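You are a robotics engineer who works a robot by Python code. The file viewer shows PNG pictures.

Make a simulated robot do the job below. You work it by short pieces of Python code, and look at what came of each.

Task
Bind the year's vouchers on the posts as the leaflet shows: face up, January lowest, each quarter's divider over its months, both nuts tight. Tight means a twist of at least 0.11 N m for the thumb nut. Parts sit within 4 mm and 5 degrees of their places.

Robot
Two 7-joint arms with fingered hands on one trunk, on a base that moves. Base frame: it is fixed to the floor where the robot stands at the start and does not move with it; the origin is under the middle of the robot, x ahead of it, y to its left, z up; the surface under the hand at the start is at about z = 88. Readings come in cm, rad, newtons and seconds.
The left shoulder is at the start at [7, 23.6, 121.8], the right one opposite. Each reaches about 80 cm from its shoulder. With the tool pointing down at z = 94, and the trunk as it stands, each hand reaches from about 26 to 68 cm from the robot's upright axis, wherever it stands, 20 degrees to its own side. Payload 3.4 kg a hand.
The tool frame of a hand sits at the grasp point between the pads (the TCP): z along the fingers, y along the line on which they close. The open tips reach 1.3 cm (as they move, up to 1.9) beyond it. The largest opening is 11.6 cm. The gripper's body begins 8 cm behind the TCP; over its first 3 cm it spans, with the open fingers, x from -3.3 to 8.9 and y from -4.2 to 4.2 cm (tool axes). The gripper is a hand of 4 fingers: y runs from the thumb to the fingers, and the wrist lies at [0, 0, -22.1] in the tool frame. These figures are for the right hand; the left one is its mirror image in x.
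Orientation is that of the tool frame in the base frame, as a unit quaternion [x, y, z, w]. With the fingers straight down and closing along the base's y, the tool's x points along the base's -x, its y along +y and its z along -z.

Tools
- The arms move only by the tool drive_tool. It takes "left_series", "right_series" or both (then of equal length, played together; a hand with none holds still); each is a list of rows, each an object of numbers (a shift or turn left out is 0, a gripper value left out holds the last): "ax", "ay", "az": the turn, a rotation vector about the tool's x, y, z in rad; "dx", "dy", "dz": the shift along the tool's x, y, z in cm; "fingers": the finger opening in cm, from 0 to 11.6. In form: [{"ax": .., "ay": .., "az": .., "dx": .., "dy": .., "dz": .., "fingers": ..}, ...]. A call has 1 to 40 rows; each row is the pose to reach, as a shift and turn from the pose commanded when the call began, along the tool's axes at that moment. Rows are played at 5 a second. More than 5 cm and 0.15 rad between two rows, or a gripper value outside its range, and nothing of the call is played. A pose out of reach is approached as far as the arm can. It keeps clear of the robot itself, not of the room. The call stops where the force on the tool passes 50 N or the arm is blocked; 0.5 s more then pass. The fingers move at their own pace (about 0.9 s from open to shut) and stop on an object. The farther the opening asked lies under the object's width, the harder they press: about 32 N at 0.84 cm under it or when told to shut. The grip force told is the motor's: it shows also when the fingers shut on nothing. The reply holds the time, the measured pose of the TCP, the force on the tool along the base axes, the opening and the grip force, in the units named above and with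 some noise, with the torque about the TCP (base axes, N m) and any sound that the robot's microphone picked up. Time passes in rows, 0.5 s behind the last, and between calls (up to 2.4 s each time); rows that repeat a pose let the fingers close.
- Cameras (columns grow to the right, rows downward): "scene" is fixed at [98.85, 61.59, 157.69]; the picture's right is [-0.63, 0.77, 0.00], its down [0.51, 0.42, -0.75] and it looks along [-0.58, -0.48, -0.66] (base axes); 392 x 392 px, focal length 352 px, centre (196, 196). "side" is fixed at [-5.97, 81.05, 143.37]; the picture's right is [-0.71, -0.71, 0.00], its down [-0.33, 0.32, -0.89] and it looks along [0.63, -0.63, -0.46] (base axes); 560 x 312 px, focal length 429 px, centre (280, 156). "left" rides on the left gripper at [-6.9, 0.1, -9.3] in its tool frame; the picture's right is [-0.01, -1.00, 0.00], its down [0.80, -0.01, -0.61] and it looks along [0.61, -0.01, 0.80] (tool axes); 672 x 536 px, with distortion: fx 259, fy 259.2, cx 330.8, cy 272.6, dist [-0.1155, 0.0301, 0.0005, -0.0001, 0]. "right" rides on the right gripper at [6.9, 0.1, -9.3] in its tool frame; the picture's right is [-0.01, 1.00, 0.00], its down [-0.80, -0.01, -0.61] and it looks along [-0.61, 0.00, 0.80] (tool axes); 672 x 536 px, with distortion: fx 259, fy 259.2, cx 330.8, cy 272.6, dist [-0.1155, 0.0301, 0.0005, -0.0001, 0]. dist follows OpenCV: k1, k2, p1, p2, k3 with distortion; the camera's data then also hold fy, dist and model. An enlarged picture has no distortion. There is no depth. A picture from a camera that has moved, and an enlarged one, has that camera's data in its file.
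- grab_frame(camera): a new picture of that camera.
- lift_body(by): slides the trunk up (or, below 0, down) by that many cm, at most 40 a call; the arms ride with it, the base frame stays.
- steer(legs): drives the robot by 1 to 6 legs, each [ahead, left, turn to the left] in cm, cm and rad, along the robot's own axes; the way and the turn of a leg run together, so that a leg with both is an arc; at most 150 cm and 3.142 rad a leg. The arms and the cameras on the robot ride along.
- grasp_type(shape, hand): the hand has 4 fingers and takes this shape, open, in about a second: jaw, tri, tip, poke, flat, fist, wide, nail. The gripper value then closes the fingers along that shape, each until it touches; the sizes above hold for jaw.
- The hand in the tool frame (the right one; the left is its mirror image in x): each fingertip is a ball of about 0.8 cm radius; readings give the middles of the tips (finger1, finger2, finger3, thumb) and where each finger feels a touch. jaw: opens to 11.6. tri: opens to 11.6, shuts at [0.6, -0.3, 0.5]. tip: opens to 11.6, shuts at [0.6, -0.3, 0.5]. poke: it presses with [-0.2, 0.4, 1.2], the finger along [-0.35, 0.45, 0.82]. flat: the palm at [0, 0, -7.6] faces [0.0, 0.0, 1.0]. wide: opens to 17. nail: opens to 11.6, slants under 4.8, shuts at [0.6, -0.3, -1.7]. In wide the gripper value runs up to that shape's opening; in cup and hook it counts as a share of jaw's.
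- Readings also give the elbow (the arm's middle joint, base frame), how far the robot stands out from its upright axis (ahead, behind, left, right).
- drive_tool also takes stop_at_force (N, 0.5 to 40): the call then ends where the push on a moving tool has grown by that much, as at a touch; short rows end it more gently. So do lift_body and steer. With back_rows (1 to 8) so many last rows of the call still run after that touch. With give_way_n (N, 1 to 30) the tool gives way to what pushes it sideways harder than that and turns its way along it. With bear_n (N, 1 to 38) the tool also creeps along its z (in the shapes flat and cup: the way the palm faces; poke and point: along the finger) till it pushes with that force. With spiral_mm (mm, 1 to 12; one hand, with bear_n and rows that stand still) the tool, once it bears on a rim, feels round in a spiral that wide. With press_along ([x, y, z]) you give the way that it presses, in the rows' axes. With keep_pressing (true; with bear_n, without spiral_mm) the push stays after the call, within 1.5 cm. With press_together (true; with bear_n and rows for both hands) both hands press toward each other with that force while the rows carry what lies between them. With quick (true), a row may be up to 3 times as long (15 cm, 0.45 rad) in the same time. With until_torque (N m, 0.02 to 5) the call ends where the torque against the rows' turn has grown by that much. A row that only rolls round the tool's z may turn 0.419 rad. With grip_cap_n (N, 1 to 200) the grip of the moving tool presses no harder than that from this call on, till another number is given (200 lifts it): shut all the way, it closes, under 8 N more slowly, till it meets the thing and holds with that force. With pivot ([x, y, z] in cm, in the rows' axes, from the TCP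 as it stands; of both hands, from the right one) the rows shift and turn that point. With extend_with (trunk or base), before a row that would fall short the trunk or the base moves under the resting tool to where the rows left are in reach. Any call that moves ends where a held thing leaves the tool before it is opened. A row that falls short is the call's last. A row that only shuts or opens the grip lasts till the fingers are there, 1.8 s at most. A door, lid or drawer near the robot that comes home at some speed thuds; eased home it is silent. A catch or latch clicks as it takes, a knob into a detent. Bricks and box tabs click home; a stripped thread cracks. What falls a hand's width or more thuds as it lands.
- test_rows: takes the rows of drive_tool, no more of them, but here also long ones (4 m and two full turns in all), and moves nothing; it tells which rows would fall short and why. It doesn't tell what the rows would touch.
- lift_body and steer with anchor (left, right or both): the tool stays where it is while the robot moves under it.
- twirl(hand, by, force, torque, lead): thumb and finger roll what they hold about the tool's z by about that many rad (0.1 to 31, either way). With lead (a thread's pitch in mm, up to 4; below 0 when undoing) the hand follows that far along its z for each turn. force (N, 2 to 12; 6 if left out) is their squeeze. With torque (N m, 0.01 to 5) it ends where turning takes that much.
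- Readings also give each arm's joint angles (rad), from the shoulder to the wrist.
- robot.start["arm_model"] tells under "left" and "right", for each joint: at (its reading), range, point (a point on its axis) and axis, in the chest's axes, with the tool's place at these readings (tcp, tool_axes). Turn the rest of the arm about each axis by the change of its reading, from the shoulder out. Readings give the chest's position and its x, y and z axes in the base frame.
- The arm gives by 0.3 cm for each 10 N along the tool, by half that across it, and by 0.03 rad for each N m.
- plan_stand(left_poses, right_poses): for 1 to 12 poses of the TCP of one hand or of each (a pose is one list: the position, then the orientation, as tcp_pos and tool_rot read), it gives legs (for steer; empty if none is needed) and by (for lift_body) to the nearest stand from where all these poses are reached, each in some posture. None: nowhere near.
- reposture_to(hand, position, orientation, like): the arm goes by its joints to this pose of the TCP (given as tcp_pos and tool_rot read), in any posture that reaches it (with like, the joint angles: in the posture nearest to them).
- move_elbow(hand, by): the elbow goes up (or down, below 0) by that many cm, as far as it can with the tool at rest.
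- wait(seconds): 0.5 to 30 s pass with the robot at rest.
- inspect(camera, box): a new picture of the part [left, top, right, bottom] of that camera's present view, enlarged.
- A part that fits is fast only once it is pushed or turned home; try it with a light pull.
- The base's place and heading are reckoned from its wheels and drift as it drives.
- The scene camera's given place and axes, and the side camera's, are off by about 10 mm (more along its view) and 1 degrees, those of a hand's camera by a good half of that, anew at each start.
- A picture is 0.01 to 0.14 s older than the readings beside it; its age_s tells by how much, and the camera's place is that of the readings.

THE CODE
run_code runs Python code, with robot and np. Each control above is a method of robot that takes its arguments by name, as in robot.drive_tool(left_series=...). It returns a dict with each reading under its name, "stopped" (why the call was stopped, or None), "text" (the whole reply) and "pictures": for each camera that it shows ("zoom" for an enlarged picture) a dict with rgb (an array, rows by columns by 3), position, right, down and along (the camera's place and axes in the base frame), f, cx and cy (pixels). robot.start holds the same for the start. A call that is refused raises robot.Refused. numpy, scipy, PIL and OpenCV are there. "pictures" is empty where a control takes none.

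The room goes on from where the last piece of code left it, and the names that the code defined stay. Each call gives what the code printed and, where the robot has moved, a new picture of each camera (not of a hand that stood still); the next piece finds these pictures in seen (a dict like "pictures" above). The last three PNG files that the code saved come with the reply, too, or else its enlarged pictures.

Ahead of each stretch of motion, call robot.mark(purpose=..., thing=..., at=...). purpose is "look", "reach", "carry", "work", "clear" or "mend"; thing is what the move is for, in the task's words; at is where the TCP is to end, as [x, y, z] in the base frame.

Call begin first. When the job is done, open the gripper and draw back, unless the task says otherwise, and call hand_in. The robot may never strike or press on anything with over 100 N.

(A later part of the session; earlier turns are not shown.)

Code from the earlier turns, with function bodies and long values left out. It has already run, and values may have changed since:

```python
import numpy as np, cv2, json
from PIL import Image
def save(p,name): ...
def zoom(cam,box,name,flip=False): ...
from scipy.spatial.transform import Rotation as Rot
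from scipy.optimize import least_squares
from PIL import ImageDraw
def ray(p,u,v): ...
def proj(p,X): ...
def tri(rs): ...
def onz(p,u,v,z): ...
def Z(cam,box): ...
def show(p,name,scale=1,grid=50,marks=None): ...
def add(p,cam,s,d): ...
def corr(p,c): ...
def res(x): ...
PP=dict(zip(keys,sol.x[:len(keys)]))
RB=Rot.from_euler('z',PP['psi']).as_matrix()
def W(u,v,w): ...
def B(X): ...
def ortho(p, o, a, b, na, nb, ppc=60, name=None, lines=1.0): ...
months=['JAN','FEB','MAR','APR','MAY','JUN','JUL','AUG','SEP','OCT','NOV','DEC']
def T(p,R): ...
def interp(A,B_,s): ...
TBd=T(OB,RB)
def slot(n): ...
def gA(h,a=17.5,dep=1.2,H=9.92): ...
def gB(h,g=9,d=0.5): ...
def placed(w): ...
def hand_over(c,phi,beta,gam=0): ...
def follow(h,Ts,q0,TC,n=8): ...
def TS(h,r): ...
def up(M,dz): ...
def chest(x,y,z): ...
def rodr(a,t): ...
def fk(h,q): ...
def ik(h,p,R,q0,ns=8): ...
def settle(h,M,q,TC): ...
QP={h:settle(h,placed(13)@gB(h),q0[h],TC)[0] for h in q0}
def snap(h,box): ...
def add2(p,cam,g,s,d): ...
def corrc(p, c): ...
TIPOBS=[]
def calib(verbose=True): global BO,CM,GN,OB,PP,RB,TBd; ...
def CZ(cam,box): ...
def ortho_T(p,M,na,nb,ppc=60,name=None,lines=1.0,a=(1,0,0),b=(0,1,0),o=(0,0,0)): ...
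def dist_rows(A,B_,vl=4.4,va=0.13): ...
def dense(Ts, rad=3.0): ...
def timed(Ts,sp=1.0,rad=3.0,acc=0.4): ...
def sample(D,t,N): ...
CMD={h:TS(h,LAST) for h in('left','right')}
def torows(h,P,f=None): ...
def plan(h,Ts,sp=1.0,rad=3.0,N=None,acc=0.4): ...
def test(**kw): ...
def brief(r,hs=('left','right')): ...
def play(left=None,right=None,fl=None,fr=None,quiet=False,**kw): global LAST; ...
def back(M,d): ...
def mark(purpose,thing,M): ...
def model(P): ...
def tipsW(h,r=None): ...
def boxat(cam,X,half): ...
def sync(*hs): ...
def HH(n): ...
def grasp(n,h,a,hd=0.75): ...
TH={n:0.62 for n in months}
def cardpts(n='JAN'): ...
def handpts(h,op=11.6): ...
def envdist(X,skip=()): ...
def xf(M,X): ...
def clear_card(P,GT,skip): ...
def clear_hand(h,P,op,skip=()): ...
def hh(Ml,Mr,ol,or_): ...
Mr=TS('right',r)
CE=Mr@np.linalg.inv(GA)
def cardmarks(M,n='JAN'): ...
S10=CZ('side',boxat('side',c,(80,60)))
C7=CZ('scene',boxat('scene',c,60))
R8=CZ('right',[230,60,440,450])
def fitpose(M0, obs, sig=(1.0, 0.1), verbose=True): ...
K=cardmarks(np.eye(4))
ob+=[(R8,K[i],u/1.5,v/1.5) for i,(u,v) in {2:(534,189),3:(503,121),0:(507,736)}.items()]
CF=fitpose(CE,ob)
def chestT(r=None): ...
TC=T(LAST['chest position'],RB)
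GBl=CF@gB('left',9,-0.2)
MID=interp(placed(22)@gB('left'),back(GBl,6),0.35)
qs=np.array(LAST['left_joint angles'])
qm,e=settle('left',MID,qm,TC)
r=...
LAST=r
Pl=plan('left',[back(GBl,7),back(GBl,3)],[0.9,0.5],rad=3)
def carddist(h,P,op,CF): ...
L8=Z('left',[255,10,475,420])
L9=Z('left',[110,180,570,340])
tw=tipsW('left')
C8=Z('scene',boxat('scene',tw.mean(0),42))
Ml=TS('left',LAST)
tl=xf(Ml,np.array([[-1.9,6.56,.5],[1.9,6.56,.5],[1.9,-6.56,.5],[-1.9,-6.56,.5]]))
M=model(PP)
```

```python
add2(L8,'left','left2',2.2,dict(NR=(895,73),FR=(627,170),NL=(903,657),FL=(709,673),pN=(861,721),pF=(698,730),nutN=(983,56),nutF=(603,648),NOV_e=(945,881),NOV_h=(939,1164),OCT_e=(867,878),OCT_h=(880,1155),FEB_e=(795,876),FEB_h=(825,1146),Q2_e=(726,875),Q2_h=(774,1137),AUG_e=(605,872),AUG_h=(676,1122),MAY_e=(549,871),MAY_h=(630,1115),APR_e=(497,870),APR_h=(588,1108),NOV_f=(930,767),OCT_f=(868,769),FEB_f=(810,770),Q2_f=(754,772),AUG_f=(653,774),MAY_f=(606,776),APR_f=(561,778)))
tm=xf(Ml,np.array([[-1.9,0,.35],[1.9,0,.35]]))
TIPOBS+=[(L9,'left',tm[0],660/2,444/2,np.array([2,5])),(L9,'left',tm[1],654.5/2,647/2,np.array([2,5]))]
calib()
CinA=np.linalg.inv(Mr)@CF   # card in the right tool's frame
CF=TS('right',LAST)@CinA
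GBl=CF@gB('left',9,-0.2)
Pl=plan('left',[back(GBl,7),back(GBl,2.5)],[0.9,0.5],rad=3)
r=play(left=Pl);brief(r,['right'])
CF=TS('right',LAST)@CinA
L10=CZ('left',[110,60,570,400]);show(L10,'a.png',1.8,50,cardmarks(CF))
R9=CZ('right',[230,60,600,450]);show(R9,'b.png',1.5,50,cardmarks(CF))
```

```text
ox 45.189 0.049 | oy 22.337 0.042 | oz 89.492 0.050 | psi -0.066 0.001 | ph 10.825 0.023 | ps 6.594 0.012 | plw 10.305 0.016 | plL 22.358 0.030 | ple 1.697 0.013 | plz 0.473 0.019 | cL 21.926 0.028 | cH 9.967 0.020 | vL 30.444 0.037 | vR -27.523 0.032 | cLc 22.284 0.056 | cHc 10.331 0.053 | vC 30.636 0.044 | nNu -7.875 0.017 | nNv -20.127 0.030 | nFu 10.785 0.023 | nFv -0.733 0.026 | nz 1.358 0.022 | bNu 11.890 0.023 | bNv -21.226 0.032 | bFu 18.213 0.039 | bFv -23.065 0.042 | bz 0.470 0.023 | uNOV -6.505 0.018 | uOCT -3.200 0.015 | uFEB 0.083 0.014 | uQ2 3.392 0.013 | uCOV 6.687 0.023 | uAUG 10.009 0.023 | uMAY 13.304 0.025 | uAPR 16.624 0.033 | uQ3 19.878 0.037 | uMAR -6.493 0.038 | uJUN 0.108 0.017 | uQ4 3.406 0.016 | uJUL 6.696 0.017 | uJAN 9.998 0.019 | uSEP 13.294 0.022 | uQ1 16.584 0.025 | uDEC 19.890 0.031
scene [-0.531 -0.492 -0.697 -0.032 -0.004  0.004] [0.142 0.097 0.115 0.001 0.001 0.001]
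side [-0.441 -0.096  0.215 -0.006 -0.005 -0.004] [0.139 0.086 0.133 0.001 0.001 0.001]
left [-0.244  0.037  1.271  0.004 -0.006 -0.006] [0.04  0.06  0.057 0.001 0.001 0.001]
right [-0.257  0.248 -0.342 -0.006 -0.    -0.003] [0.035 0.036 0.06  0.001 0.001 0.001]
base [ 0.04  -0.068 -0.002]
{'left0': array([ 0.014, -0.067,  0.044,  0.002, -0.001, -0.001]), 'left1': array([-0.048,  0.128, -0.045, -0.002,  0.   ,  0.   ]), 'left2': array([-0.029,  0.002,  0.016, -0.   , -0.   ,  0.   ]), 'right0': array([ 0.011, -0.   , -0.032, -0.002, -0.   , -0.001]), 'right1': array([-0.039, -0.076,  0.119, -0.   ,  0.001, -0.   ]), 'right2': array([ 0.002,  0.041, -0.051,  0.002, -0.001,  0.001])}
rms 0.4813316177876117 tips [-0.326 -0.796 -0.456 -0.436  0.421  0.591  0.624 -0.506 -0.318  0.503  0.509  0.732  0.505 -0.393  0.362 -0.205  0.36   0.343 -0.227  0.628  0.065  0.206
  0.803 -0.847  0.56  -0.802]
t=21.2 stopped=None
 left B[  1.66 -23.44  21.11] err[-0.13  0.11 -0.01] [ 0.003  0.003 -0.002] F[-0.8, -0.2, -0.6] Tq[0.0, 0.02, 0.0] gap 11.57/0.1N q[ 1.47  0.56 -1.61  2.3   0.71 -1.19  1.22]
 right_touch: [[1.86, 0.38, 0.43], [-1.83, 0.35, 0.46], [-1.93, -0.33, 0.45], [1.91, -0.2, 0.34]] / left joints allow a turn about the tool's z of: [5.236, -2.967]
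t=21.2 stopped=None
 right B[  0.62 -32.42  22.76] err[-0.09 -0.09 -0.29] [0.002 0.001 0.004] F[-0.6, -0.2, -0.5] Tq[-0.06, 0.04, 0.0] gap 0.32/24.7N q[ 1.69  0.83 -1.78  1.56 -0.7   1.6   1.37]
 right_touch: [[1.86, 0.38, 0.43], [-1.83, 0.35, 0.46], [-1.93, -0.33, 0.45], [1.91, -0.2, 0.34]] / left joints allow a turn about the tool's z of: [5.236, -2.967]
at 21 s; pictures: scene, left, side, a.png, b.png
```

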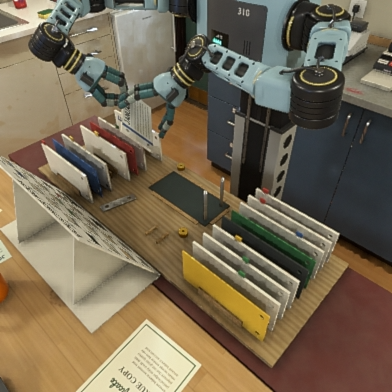

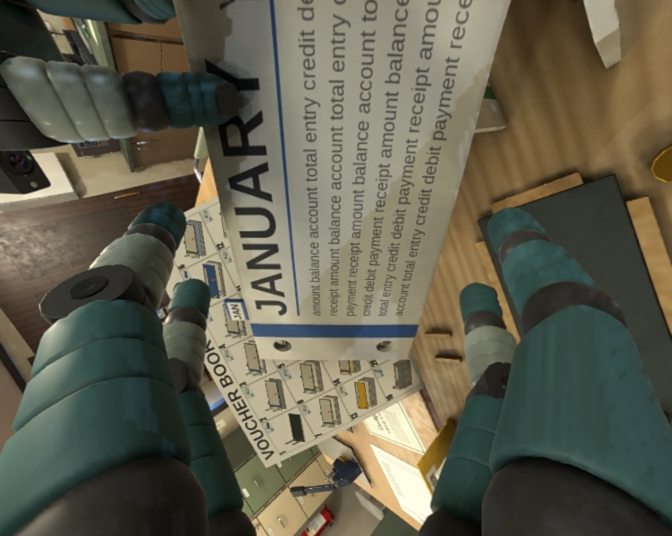

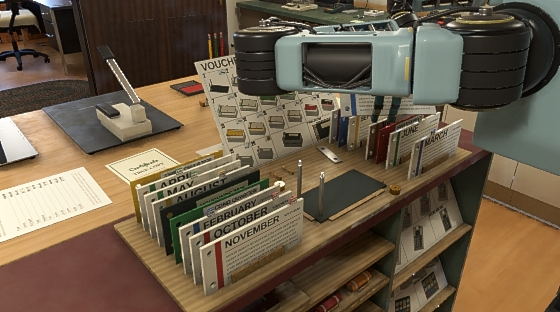

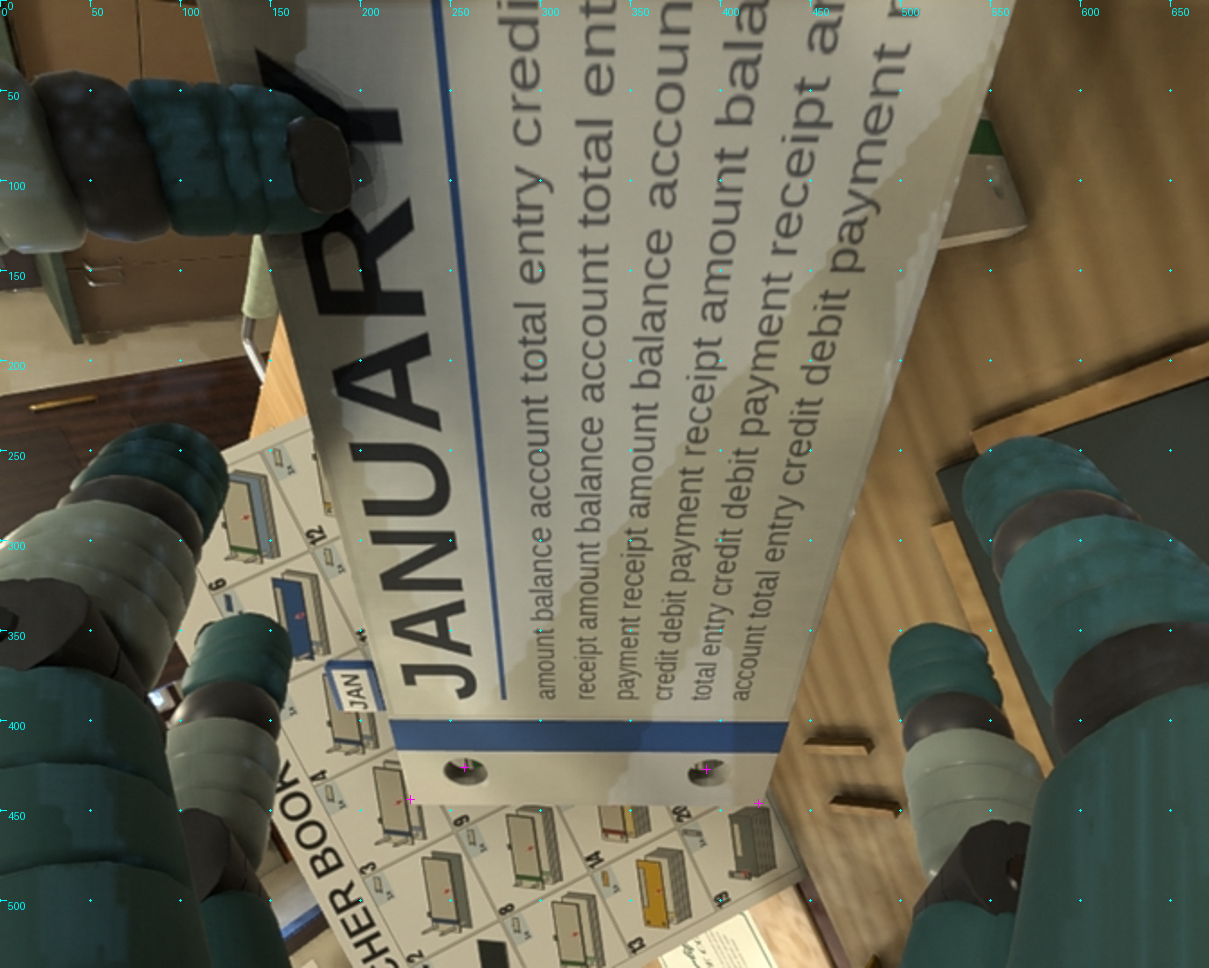

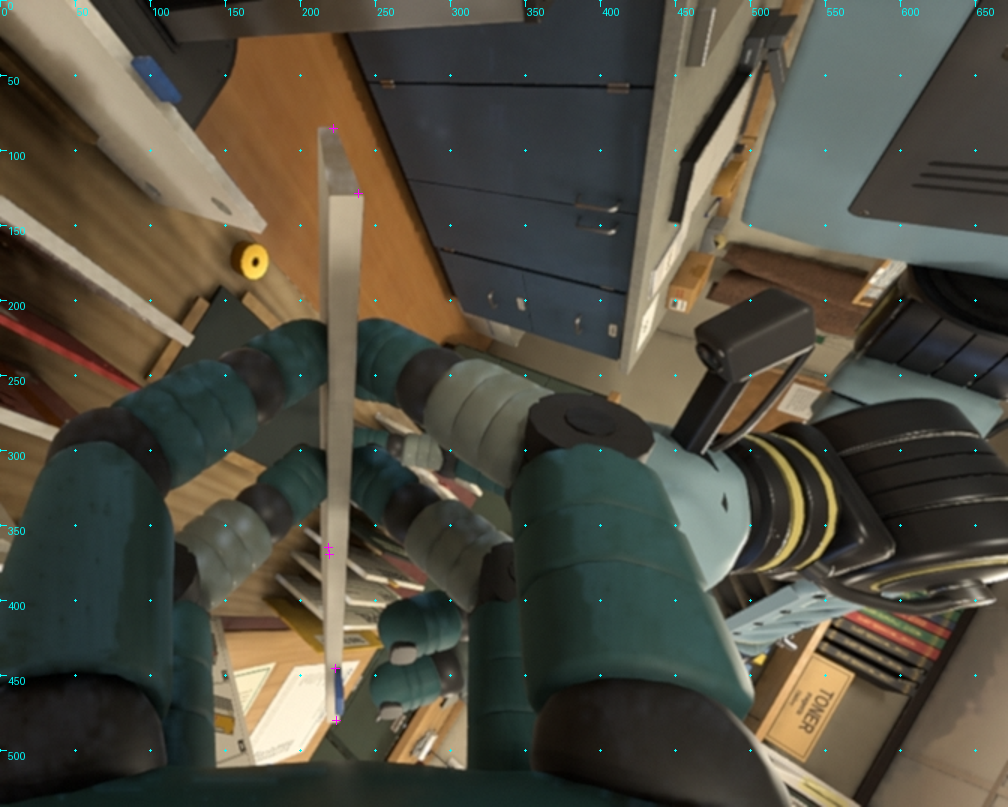

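```python
from scipy.ndimage import map_coordinates, gaussian_filter
TABC={n:4.55+1.495*i for i,n in enumerate(months)}
def card_edges(n):
    t=TH[n]/2;H=5.0;e=0.0
    if n=='COV': H=5.18;e=0.2
    X=[];N=[]
    for s in np.arange(0.4,19,0.25):
        if not(n in TABC and abs(s-TABC[n])<1.1): X.append((H,-s,t));N.append((1,0,0))
        X.append((-H,-s,t));N.append((-1,0,0))
    for s in np.arange(-4.6,4.61,0.25):
        X.append((s,e,t));N.append((0,1,0))
        if n in TABC:
            for v in(2.4,3.6): X.append((s,-v,t));N.append((0,1,0))
    for c in(-3.3,3.3):
        for a in np.linspace(0,2*np.pi,24,endpoint=False):
            X.append((c+.62*np.cos(a),-1.5+.62*np.sin(a),t));N.append((np.cos(a),np.sin(a),0))
    return np.array(X),np.array(N,float)
def finger_spheres(h,r=None):
    r=r or LAST;op=max(r[h+'_finger_gap'],0.6);P=[]
    yt=op/2+0.9;ym=4.3+(op-1.7)*0.15
    for x in(-1.9,1.9):
        for sy in(-1,1):
            for t in np.linspace(0,1,9): P.append((x,sy*(yt*(1-t)+ym*t),0.5*(1-t)-3.6*t,0.95+0.3*t))
            for t in np.linspace(0,1,5): P.append((x,sy*(ym*(1-t)+2.7*t),-3.6-4*t,1.25))
    P=np.array(P);return xf(TS(h,r),P[:,:3]),P[:,3]
def visible(p,X,occ):
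    ok=np.ones(len(X),bool);o=p['position'];d=X-o;L=np.linalg.norm(d,axis=1);d=d/L[:,None]
    for C,Rr in occ:
        c=C-o;s=d@c.T;d2=(c**2).sum(1)[None]-s**2
        ok&=~((d2<Rr[None]**2)&(s>0)&(s<L[:,None]+0.5)).any(1)
    uv=proj(p,X);Hh,Ww=p['rgb'].shape[:2]
    return ok&(uv[:,0]>12)&(uv[:,0]<Ww-12)&(uv[:,1]>12)&(uv[:,1]<Hh-12)&(d@p['along']>0.2)
def edgefit(ps,M0,XN,occ=(),ranges=(10,6,4,3),sig=(1.0,0.1),name=None,minmag=2.0,scale=1.6):
    X,N=XN;M=M0.copy();ims=[[gaussian_filter(p['rgb'][...,c].astype(float),0.7) for c in range(3)] for p in ps]
    sig=np.r_[np.ones(3)*sig[0],np.ones(3)*sig[1]]
    x=np.zeros(6);mk=lambda x:M0@T(x[:3],Rot.from_rotvec(x[3:]).as_matrix())
    for rg in ranges:
        M=mk(x);data=[]
        for p,im in zip(ps,ims):
            Xw=xf(M,X);ok=visible(p,Xw,occ);Xo=X[ok];No=N[ok]
            tang=np.cross([0,0,1.],No);uv=proj(p,xf(M,Xo));tt=proj(p,xf(M,Xo+.01*tang))-uv;tt/=np.linalg.norm(tt,axis=1)[:,None];nn=np.c_[tt[:,1],-tt[:,0]]
            s=np.arange(-rg-1,rg+1.01,0.25);g=0
            for c in range(3):
                v=0
                for k in(-1,0,1):
                    pts=uv[:,None]+s[None,:,None]*nn[:,None]+k*tt[:,None]-0.5
                    v=v+map_coordinates(im[c],[pts[...,1],pts[...,0]],order=1)/3
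                g=g+(v[:,8:]-v[:,:-8])**2/4
            g=np.sqrt(g);ss=s[4:-4];j=(g*np.exp(-.5*(ss/(rg*1.2))**2)).argmax(1)
            # climb to the local peak
            for _ in range(3):
                jj=np.clip(j[:,None]+[-1,0,1],0,len(ss)-1);j=np.take_along_axis(jj,np.take_along_axis(g,jj,1).argmax(1)[:,None],1)[:,0]
            m=g[np.arange(len(j)),j];good=(m>minmag)&(j>0)&(j<len(ss)-1)
            data.append((p,Xo[good],(uv+ss[j][:,None]*nn)[good],nn[good]))
        def res(x):
            Mx=mk(x);return np.r_[np.concatenate([((proj(p,xf(Mx,Xo))-q)*nn).sum(1) for p,Xo,q,nn in data])/0.5,x/sig]
        s_=least_squares(res,x,loss='cauchy',f_scale=max(1.0,rg/3));x=s_.x
    M=mk(x);rr=s_.fun[:-6]*.5
    print('edgefit',x.round(3),'n',len(rr),'inl',int((np.abs(rr)<0.8).sum()),'med',np.median(np.abs(rr)).round(2))
    if name:
        p=ps[0];im=Image.fromarray(p['rgb']);im=im.resize((int(im.width*scale),int(im.height*scale)),Image.BICUBIC);d=ImageDraw.Draw(im)
        Xw=xf(M,X)
        for u,v in proj(p,Xw[visible(p,Xw,occ)])*scale: d.ellipse([u-1,v-1,u+.5,v+.5],fill=(255,0,255))
        im.save(name)
    return M
def occs(): return [finger_spheres('left'),finger_spheres('right')]
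def toolpose(p,h):
    # tool pose that belongs to this (corrected) hand picture
    return T(p['position'],np.c_[p['right'],p['down'],p['along']])@np.linalg.inv(CAMT[h])
def camT(p): return T(p['position'],np.c_[p['right'],p['down'],p['along']])
CAMT={h:np.linalg.inv(TS(h,robot.start))@camT(corrc(robot.start['pictures'][h],CM[h])) for h in('left','right')}
print(CAMT)
CF2=edgefit([L10],CF,card_edges('JAN'),occs(),name='a.png')
E=np.linalg.inv(TS('left',LAST))@CF2@gB('left',9,0);print(E[:3,3],Rot.from_matrix(E[:3,:3]).as_rotvec())
print(np.linalg.inv(TS('left',LAST))@toolpose(L10,'left'))
```

```text
{'left': array([[-0.01 ,  0.797,  0.604, -6.087],
       [-1.   , -0.012, -0.001,  0.205],
       [ 0.007, -0.605,  0.797, -8.476],
       [ 0.   ,  0.   ,  0.   ,  1.   ]]), 'right': array([[-0.006, -0.793, -0.61 ,  7.031],
       [ 1.   , -0.004, -0.005, -0.21 ],
       [ 0.002, -0.61 ,  0.793, -9.802],
       [ 0.   ,  0.   ,  0.   ,  1.   ]])}
edgefit [-0.061  0.074  0.107  0.002 -0.003  0.002] n 265 inl 228 med 0.27
[0.174 0.129 2.364] [-0.007  0.003 -0.004]
[[ 1.     0.002 -0.002  0.045]
 [-0.002  1.     0.002  0.18 ]
 [ 0.003 -0.002  1.     0.274]
 [ 0.     0.     0.     1.   ]]
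at 21 s; pictures: a.png
```

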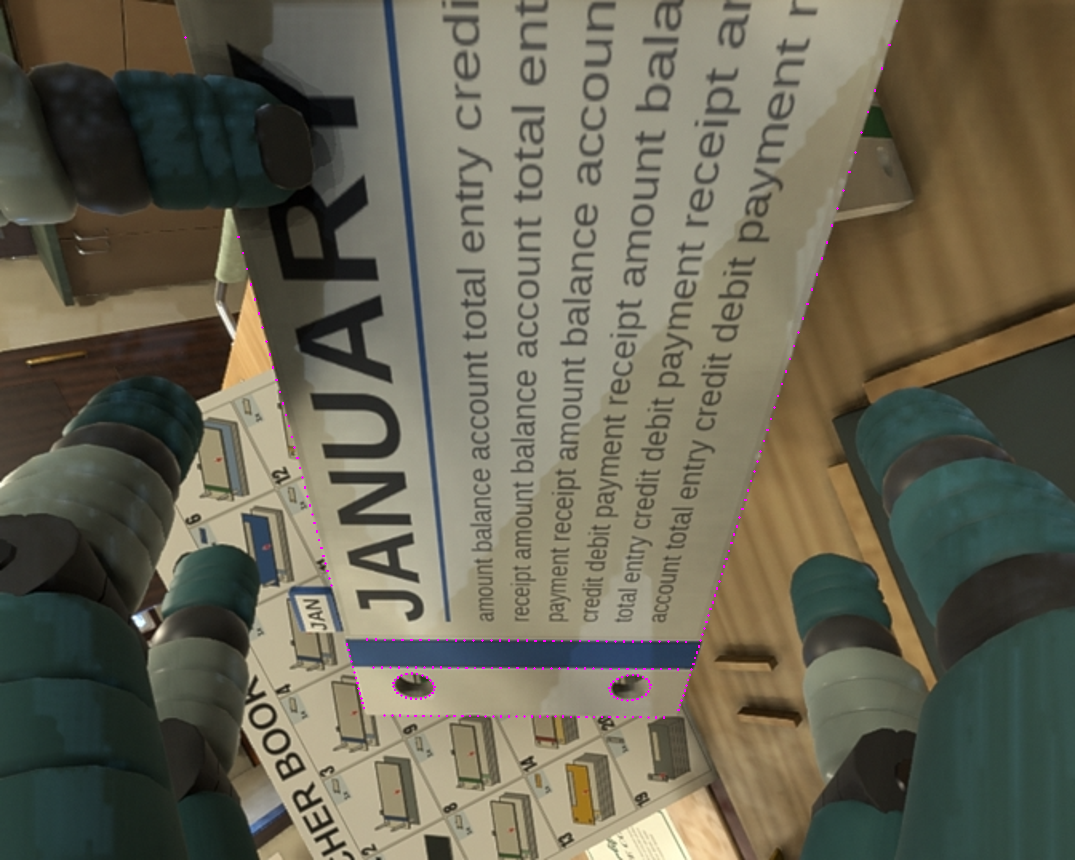

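```python
for i in range(4):
    r=robot.grab_frame(camera='left');p=r['pictures']['left'];print(list(r.keys())[:6],p['position'],p['along'],p['age_s'])
print(LAST['left_tcp_pos'],LAST['pictures']['left']['position'],seen['left']['position'],Z('left',[0,0,100,100])['position'])
for rr,h in((robot.start,'left'),(robot.start,'right'),(LAST,'left')):
    print(h,np.linalg.inv(TS(h,rr))@camT(rr['pictures'][h]))
```

```text
['stopped', 'text', 'taken', 'pictures'] [ 35.96  -1.49 117.22] [ 0.822  0.037 -0.568] 0.021
['stopped', 'text', 'taken', 'pictures'] [ 35.96  -1.49 117.22] [ 0.822  0.037 -0.568] 0.021
['stopped', 'text', 'taken', 'pictures'] [ 35.96  -1.49 117.22] [ 0.822  0.037 -0.568] 0.021
['stopped', 'text', 'taken', 'pictures'] [ 35.96  -1.49 117.22] [ 0.822  0.037 -0.568] 0.021
Traceback (most recent call last):
  File "code30", line 4, in <module>
    print(LAST['left_tcp_pos'],LAST['pictures']['left']['position'],seen['left']['position'],Z('left',[0,0,100,100])['position'])
                               ~~~~~~~~~~~~~~~~^^^^^^^^
KeyError: 'left'
at 21 s; pictures: none, as the robot has not moved
```

```python
for rr,h in((robot.start,'left'),(robot.start,'right')):
    print(h,np.linalg.inv(TS(h,rr))@camT(rr['pictures'][h]))
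for h in('left','right'):
    p=robot.grab_frame(camera=h)['pictures'][h];print(h,np.linalg.inv(TS(h,LAST))@camT(p))
print(np.linalg.inv(Ml)@camT(L8),np.linalg.inv(Mr)@camT(corrc(R8,-CM['right'])))
print(LAST['pictures'].keys(),LAST['t'])
```

```text
left [[-0.009  0.794  0.608 -6.891]
 [-1.    -0.007 -0.007 -0.03 ]
 [-0.001 -0.608  0.794 -9.464]
 [ 0.     0.     0.     1.   ]]
right [[-0.009 -0.796 -0.605  7.02 ]
 [ 1.    -0.007 -0.005  0.047]
 [-0.    -0.605  0.796 -9.38 ]
 [ 0.     0.     0.     1.   ]]
left [[-0.011  0.796  0.606 -6.823]
 [-1.    -0.009 -0.006  0.144]
 [ 0.001 -0.606  0.796 -9.208]
 [ 0.     0.     0.     1.   ]]
right [[-0.01  -0.794 -0.608  7.008]
 [ 1.    -0.007 -0.007  0.221]
 [ 0.001 -0.609  0.794 -9.381]
 [ 0.     0.     0.     1.   ]]
[[-0.009  0.794  0.608 -6.911]
 [-1.    -0.006 -0.008  0.062]
 [-0.003 -0.608  0.794 -9.38 ]
 [ 0.     0.     0.     1.   ]] [[-0.012 -0.794 -0.608  7.015]
 [ 1.    -0.009 -0.009  0.127]
 [ 0.001 -0.608  0.794 -9.362]
 [ 0.     0.     0.     1.   ]]
dict_keys([]) 21.2
at 21 s; pictures: none, as the robot has not moved
```

```python
def nomcam(h):
    s=1 if h=='right' else -1
    A=np.array([[-0.0098,s*1,0],[-s*0.7946,-0.0075,-0.607],[-s*0.607,-0.0065,0.7946]]).T
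    U,_,V=np.linalg.svd(A);return T([s*6.93,0.1,-9.35],U@V)
def setcamt():
    for h in('left','right'): CAMT[h]=nomcam(h)@T(CM[h][:3],Rot.from_rotvec(CM[h][3:]).as_matrix())
setcamt()
def inhand(p,h,M): return CAMT[h]@np.linalg.inv(camT(p))@M
def vec(E): return np.r_[E[:3,3],Rot.from_matrix(E[:3,:3]).as_rotvec()].round(3)
_play=play
def play(left=None,right=None,fl=None,fr=None,quiet=False,k=0.35,**kw):
    r=_play(left,right,fl,fr,quiet,**kw)
    for h,p in(('left',left),('right',right)):
        if p is not None: CMD[h]=interp(CMD[h],TS(h,r),k)
    return r
E=inhand(L10,'left',CF2)@gB('left',9,0.1);print(vec(E))
Pl=plan('left',[CMD['left']@E],0.3)
r=play(left=Pl,grip_cap_n=14)
r=play(left=[CMD['left']]*3,fl=8.5);brief(r,['right']);print(r['left_fingertips'])
L11=CZ('left',[110,60,570,400])
CF3=edgefit([L11],toolpose(L11,'left')@np.linalg.inv(gB('left',9,0.1)),card_edges('JAN'),occs(),name='a.png')
print(vec(inhand(L11,'left',CF3)@gB('left',9,0)))
R10=CZ('right',[260,220,460,420]);show(R10,'b.png',1.5)
C9=CZ('scene',boxat('scene',CMD['left'][:3,3],40));show(C9,'c.png',2.5)
```

```text
[ 0.088  0.081  2.108 -0.006  0.005 -0.003]
t=22.4 stopped=None
 left B[  2.99 -24.44  19.76] err[-0.05  0.07  0.04] [-0.001  0.003  0.003] F[-0.1, -0.9, -0.4] Tq[0.06, 0.0, 0.01] gap 11.57/0.1N q[ 1.44  0.52 -1.63  2.24  0.66 -1.16  1.22]
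 right_touch: [[1.92, 0.31, 0.37], [-1.85, 0.29, 0.35], [-1.94, -0.28, 0.43], [1.88, -0.15, 0.43]] / left joints allow a turn about the tool's z of: [4.538, -2.967]
t=23.7 stopped=None
 left B[  2.99 -24.41  19.75] err[-0.03  0.07  0.01] [-0.     0.002  0.002] F[-0.1, 1.5, 0.3] Tq[-0.01, -0.02, -0.03] gap 10.25/13.6N q[ 1.44  0.52 -1.63  2.24  0.65 -1.16  1.22]
 left_touch: [[-1.88, 5.02, 0.22], [1.8, 4.98, 0.21], [1.93, -4.94, 0.19], [-1.9, -4.96, 0.2]] / right_touch: [[1.9, 0.32, 0.31], [-1.94, 0.22, 0.47], [-1.83, -0.29, 0.36], [1.82, -0.33, 0.36]] / left joints allow a turn about the tool's z of: [4.538, -2.967]
t=23.7 stopped=None
 right B[  0.66 -32.44  22.78] err[-0.06 -0.11 -0.27] [ 0.003 -0.002  0.001] F[0.9, -1.1, -0.3] Tq[-0.09, -0.02, -0.05] gap 0.31/24.6N q[ 1.69  0.83 -1.78  1.56 -0.7   1.6   1.37]
 left_touch: [[-1.88, 5.02, 0.22], [1.8, 4.98, 0.21], [1.93, -4.94, 0.19], [-1.9, -4.96, 0.2]] / right_touch: [[1.9, 0.32, 0.31], [-1.94, 0.22, 0.47], [-1.83, -0.29, 0.36], [1.82, -0.33, 0.36]] / left joints allow a turn about the tool's z of: [4.538, -2.967]
[[-1.9, 5.47, 0.57], [1.88, 5.55, 0.52], [1.92, -5.6, 0.54], [-1.95, -5.61, 0.57]]
edgefit [ 0.143  0.008 -0.047 -0.004  0.006 -0.008] n 246 inl 204 med 0.27
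[ 0.008  0.069  0.114  0.006 -0.004  0.008]
at 24 s; pictures: scene, left, side, a.png, b.png, c.png
```

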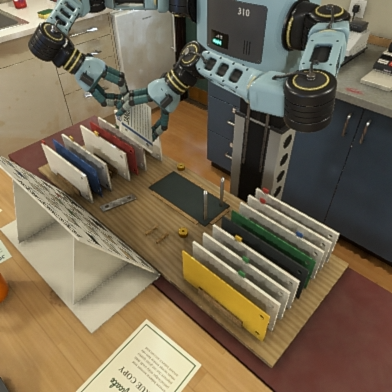

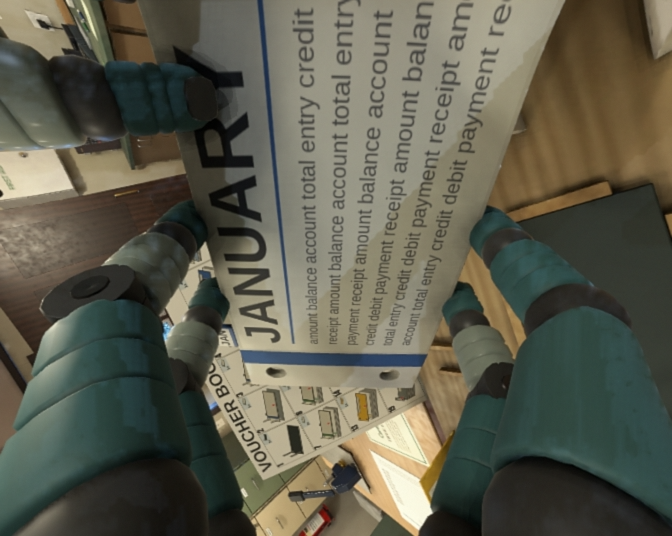

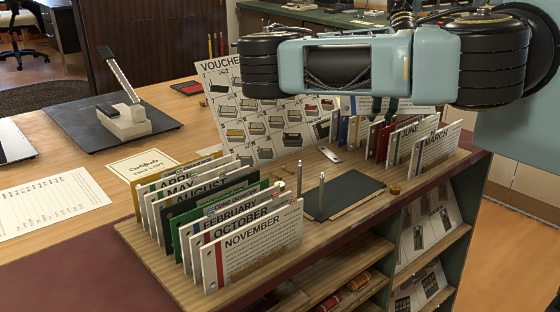

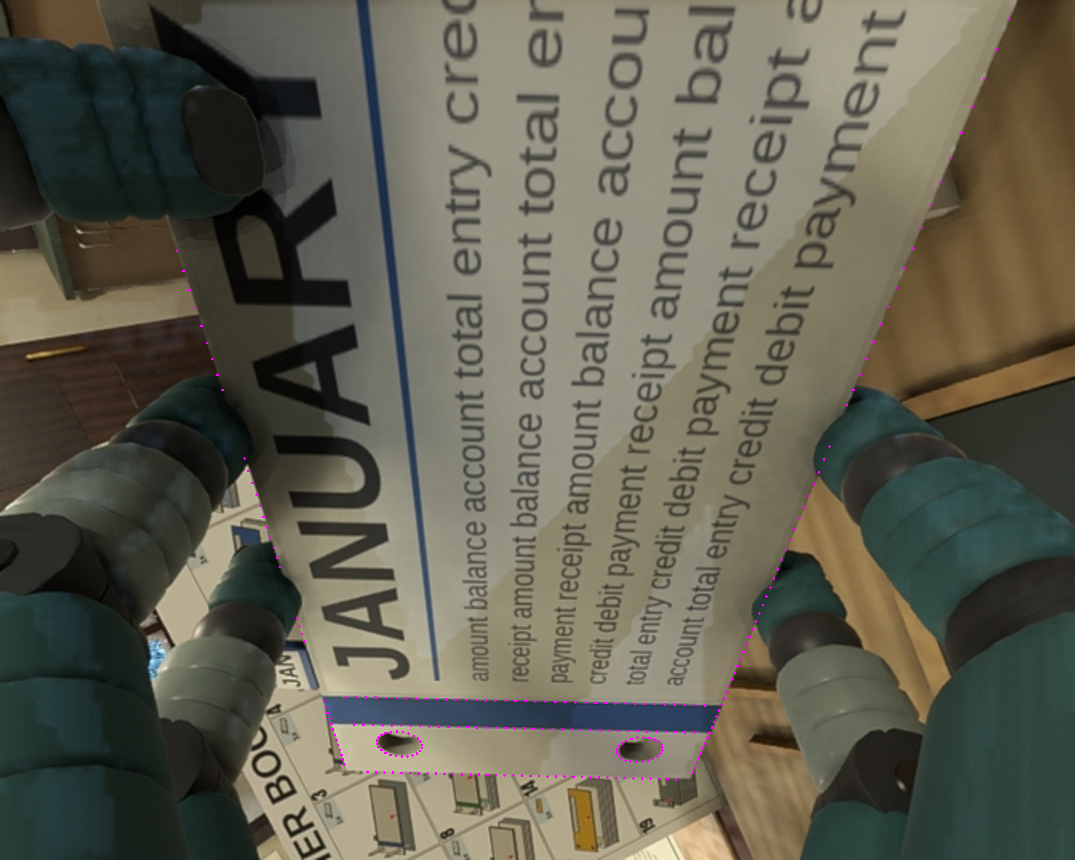

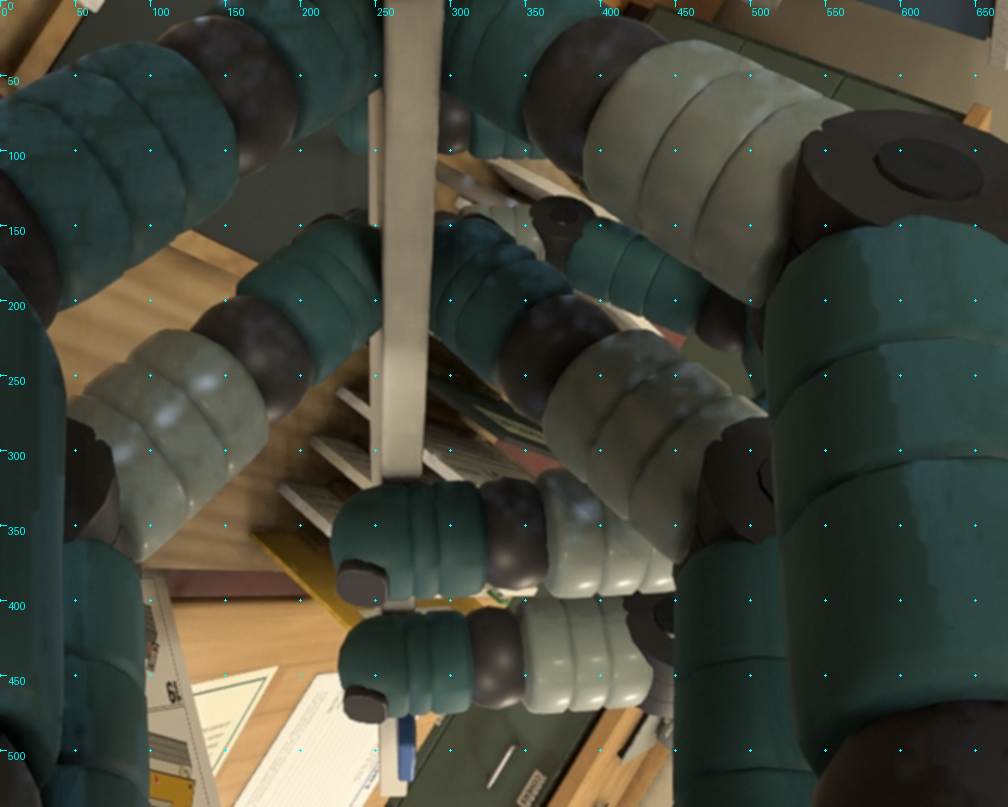

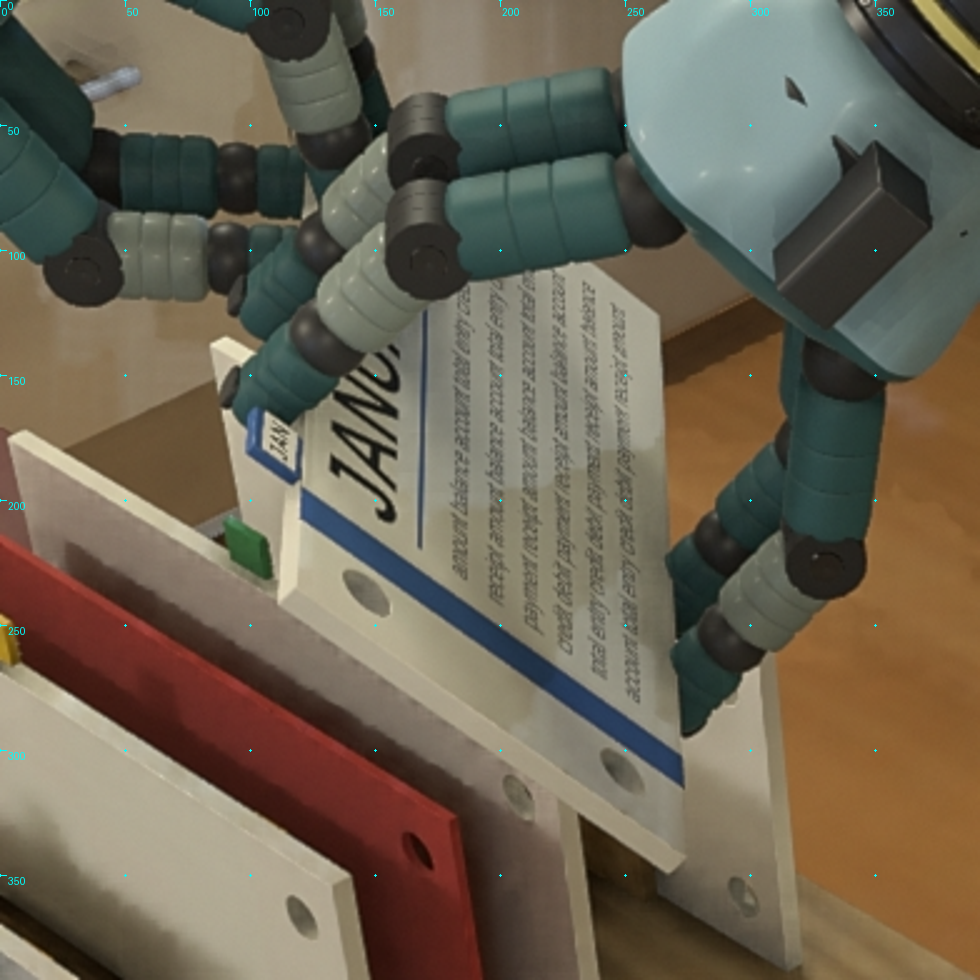

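```python
Gr=back(CMD['right'],7)
mark('clear','January voucher',Gr)
Pr=[CMD['right']]*2+plan('right',[Gr],0.7)
r=play(right=Pr,fr=3.0);brief(r,['left'])
L12=CZ('left',[110,60,570,400])
CF3=edgefit([L12],CF3,card_edges('JAN'),occs())
CinB=inhand(L12,'left',CF3);print(vec(CinB@gB('left',9,0)))
tgt=placed(PP['ph']+0.31+1.0)
tgt=TBd@T([0,1.5,PP['ph']+0.31+1.0],np.eye(3))
GT=np.linalg.inv(CinB)
Pl=plan('left',[up(tgt,4.5)@GT,tgt@GT],[1,0.5],rad=3)
print(len(Pl),test(left=Pl));print(clear_card(Pl,GT,[]),clear_hand('left',Pl,10))
print([carddist('right',[CMD['right']],3,M@CinB)[0].round(1) for M in Pl],[round(hh(M,CMD['right'],10,3),1) for M in Pl])
```

```text
t=26.8 stopped=None
 right B[  4.53 -35.67  27.85] err[-0.03 -0.1  -0.08] [ 0.002  0.    -0.   ] F[0.3, -0.7, -0.6] Tq[0.01, 0.0, -0.02] gap 3.16/0.1N q[ 1.75  0.77 -1.76  1.31 -0.66  1.79  1.31]
 left_touch: [[-1.9, 4.97, 0.18], [1.96, 5.02, 0.2], [1.85, -5.04, 0.18], [-1.97, -5.05, 0.15]] / right joints allow a turn about the tool's z of: [1.92, -4.363]
t=26.8 stopped=None
 left B[  3.01 -24.44  19.74] err[ 0.    0.02 -0.  ] [-0.     0.001  0.001] F[0.6, -0.5, -0.2] Tq[-0.01, -0.03, -0.04] gap 10.24/14.1N q[ 1.43  0.52 -1.64  2.23  0.65 -1.16  1.22]
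 left_touch: [[-1.9, 4.97, 0.18], [1.96, 5.02, 0.2], [1.85, -5.04, 0.18], [-1.97, -5.05, 0.15]] / right joints allow a turn about the tool's z of: [1.92, -4.363]
edgefit [ 0.004 -0.015 -0.026  0.002  0.002  0.001] n 256 inl 212 med 0.27
[ 0.004  0.074  0.125  0.007 -0.002  0.008]
12 every row is in reach
left fingertips at the last pose, as now bent (base frame): [[50.0, 12.7, 101.2], [50.2, 16.5, 101.2], [39.1, 17.2, 101.1], [38.9, 13.4, 101.1]]
[5.167 5.304 5.558 5.85  6.181 6.353 5.14  4.723 4.892 4.193 2.456 1.791] [ 5.132  6.086  7.689  9.409 10.83  11.018  9.537  8.262  7.17   6.041  5.005  4.778]
[np.float64(5.6), np.float64(5.9), np.float64(6.2), np.float64(7.1), np.float64(7.6), np.float64(8.8), np.float64(10.4), np.float64(12.6), np.float64(14.9), np.float64(16.9), np.float64(18.3), np.float64(19.0)] [np.float64(5.4), np.float64(6.6), np.float64(8.5), np.float64(10.5), np.float64(12.0), np.float64(12.5), np.float64(13.2), np.float64(14.1), np.float64(15.2), np.float64(16.1), np.float64(16.8), np.float64(17.1)]
at 27 s; pictures: scene, right, side, 087_zoom.png
```

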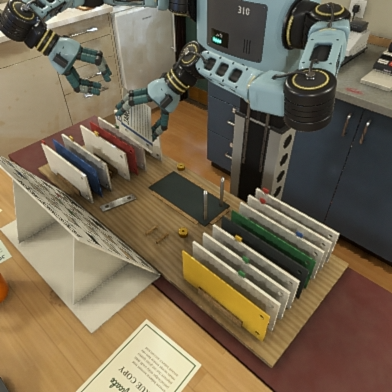

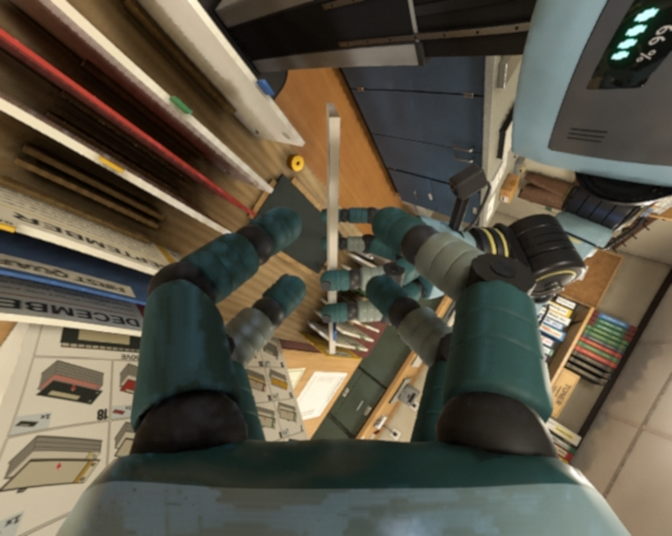

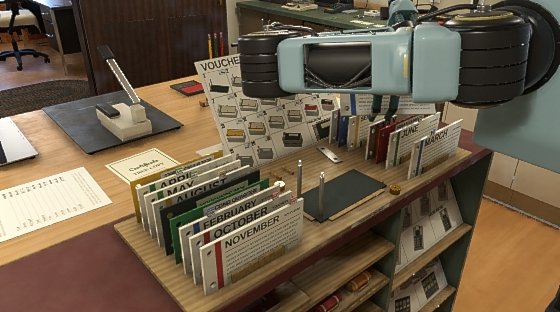

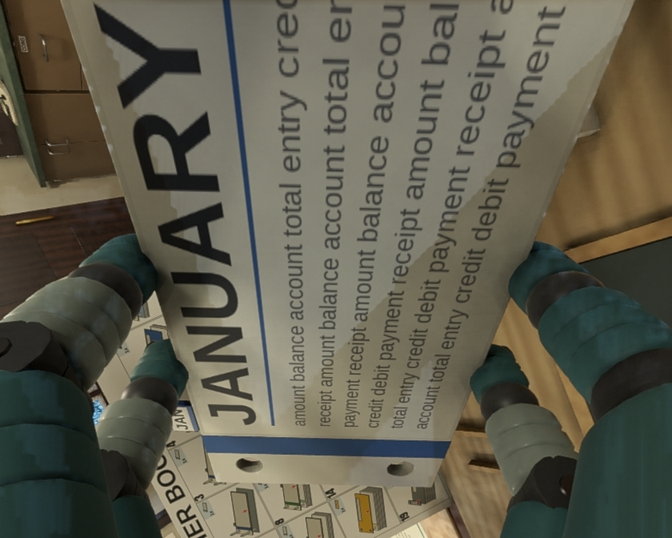

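```python
mark('carry','January voucher',placed(1.5)@GT)
r=play(left=Pl)
def postviews(name='a.png',w=None):
    c=W(0,0,11.2)
    global PS,PC
    PS=CZ('side',boxat('side',c,(46,26)));PC=CZ('scene',boxat('scene',c,32))
    return PS,PC
postviews()
L13=CZ('left',[110,60,570,400])
CF=edgefit([L13],toolpose(L13,'left')@CinB,card_edges('JAN'),occs());CinB=inhand(L13,'left',CF);print(vec(CinB@gB('left',9,0)))
print(vec(np.linalg.inv(TBd)@CF))
mk=np.vstack([cardmarks(CF),[W(-3.3,0,PP['ph']),W(3.3,0,PP['ph'])]])
show(PS,'a.png',2,50,mk);show(PC,'b.png',2.5,50,mk)
```

```text
t=29.8 stopped=None
 left B[-0.14 -7.4  12.31] err[-0.07  0.1   0.05] [ 0.003  0.    -0.001] F[0.6, 0.4, -0.1] Tq[0.02, -0.01, 0.01] gap 10.27/13.4N q[ 1.4   0.72 -1.58  2.05  1.39 -1.52  1.34]
 left_touch: [[-1.91, 5.06, 0.23], [1.98, 5.1, 0.25], [1.93, -5.06, 0.22], [-1.98, -5.04, 0.23]] / left joints allow a turn about the tool's z of: [4.363, -1.745]
edgefit [ 0.006  0.01   0.01   0.003 -0.002  0.   ] n 262 inl 239 med 0.24
[0.014 0.082 0.138 0.006 0.001 0.007]
[-0.079  1.574 12.255  0.005 -0.002 -0.001]
at 30 s; pictures: scene, left, side, a.png, b.png
```

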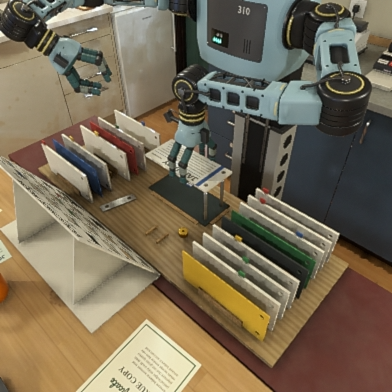

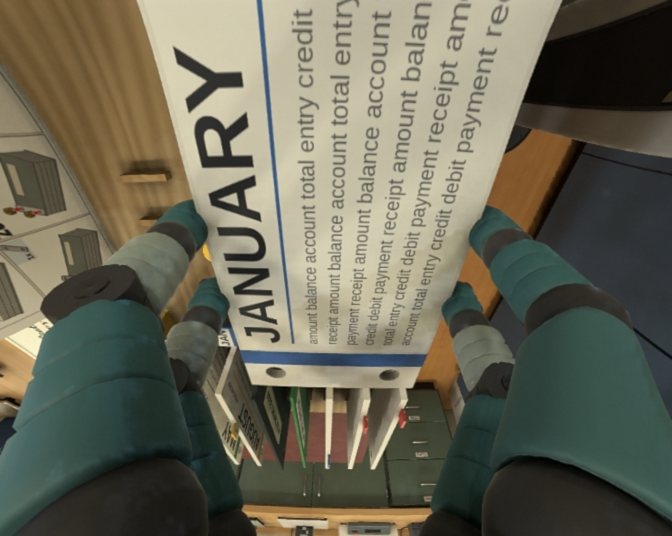

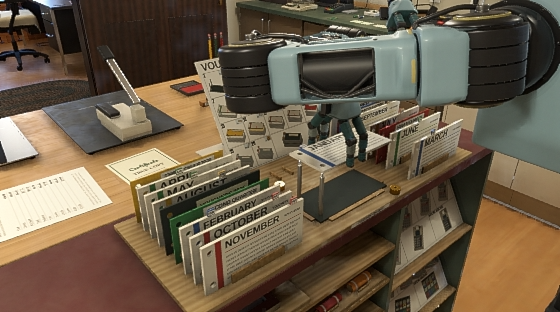

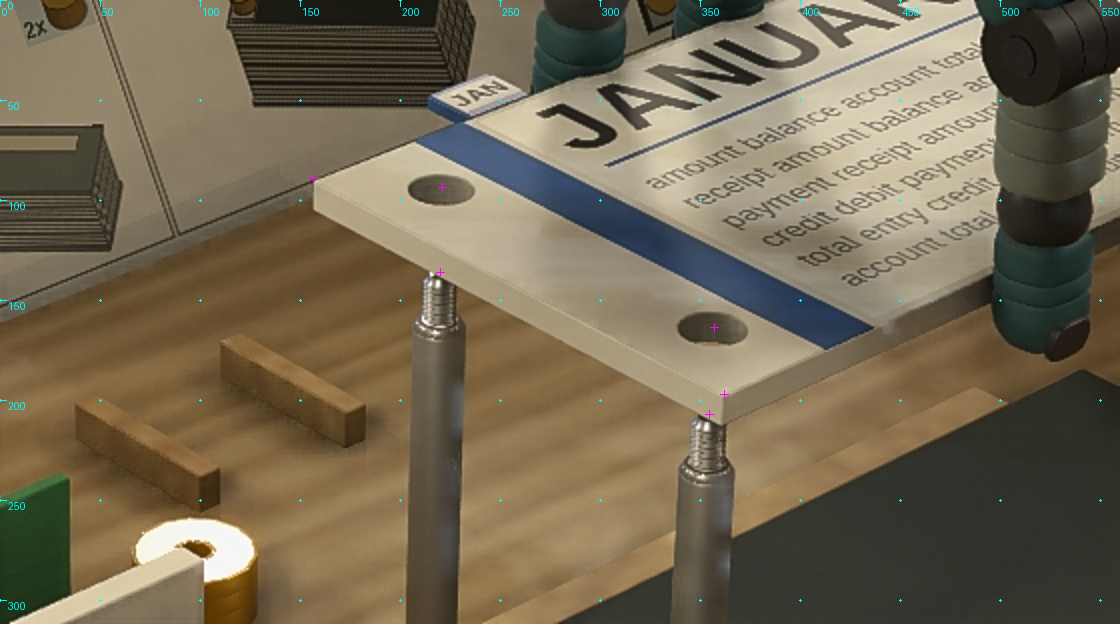

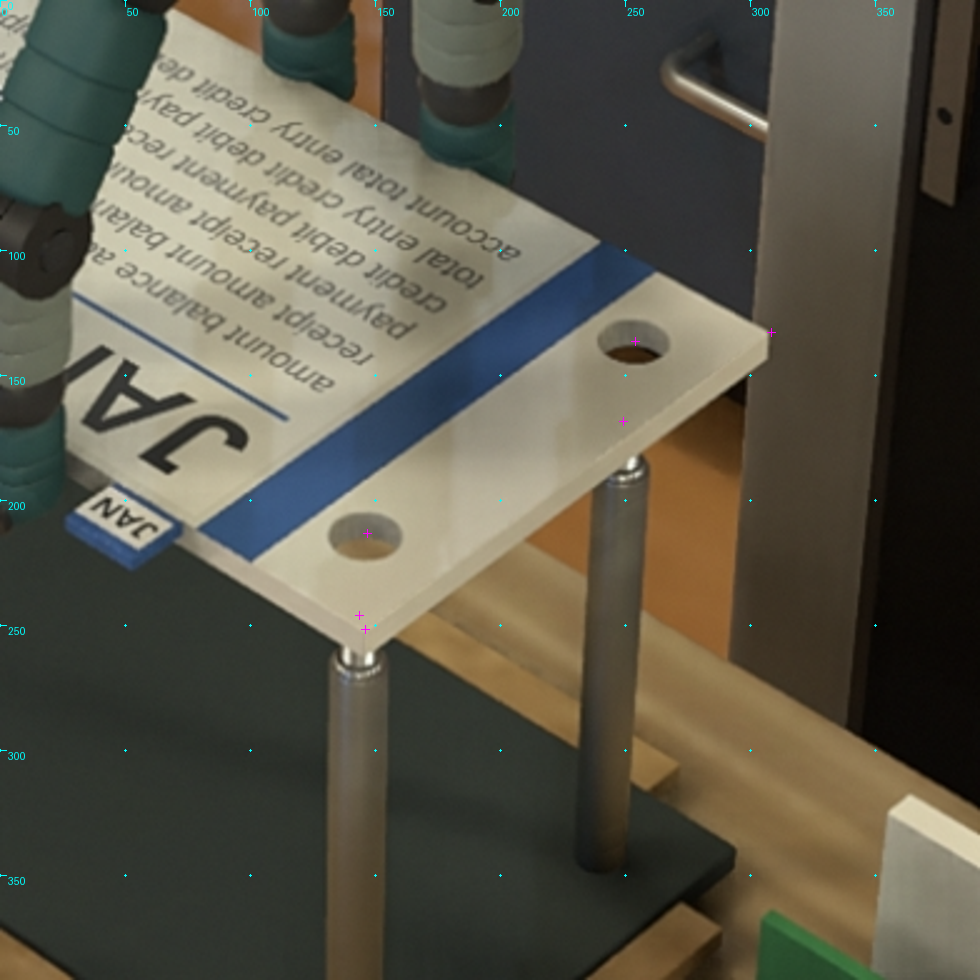

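```python
def end_edges(n):
    t=TH[n]/2;H=5.0;e=0.0
    if n=='COV': H=5.18;e=0.2
    X=[];N=[]
    for s in np.arange(-4.6,4.61,0.4):
        X.append((s,e,t));N.append((0,1,0))
        X.append((s,e,-t));N.append((0,1,0))
        if n in TABC:
            for v in(2.4,3.6): X.append((s,-v,t));N.append((0,1,0))
    for s in np.arange(0.4,3.4,0.3):
        X.append((H,-s,t));N.append((1,0,0));X.append((-H,-s,t));N.append((-1,0,0))
    for c in(-3.3,3.3):
        for a in np.linspace(0,2*np.pi,40,endpoint=False):
            X.append((c+.6*np.cos(a),-1.5+.6*np.sin(a),t));N.append((np.cos(a),np.sin(a),0))
    return np.array(X),np.array(N,float)
def fixfit(n,CF,names=('a.png','b.png')):
    postviews();XN=end_edges(n)
    M=edgefit([PS,PC],CF,XN,occs(),ranges=(6,4,3),sig=(0.3,0.004))
    ims=[]
    for p,s in((PS,1.6),(PC,1.3)):
        im=Image.fromarray(p['rgb']);im=im.resize((int(im.width*s),int(im.height*s)),Image.BICUBIC);d=ImageDraw.Draw(im)
        for u,v in proj(p,xf(M,XN[0]))*s: d.ellipse([u-.8,v-.8,u+.3,v+.3],fill=(255,0,255))
        ims.append(im)
    I=Image.new('RGB',(ims[0].width+ims[1].width,max(i.height for i in ims)));I.paste(ims[0],(0,0));I.paste(ims[1],(ims[0].width,0));I.save(names[0])
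    Mb=np.linalg.inv(TBd)@M
    print('holes in board frame',xf(Mb,np.array([[-3.3,-1.5,0],[3.3,-1.5,0]])).round(3).tolist(),'rot',vec(Mb)[3:])
    return M
CFf=fixfit('JAN',CF)
print(vec(np.linalg.inv(TBd)@CMD['left']@CinB))
```

```text
edgefit [ 0.019 -0.034 -0.041  0.004  0.003  0.   ] n 392 inl 318 med 0.27
holes in board frame [[-3.362, 0.043, 12.202], [3.238, 0.037, 12.195]] rot [ 0.01   0.001 -0.001]
[-0.014  1.546 12.17   0.003 -0.001 -0.   ]
at 30 s; pictures: a.png
```

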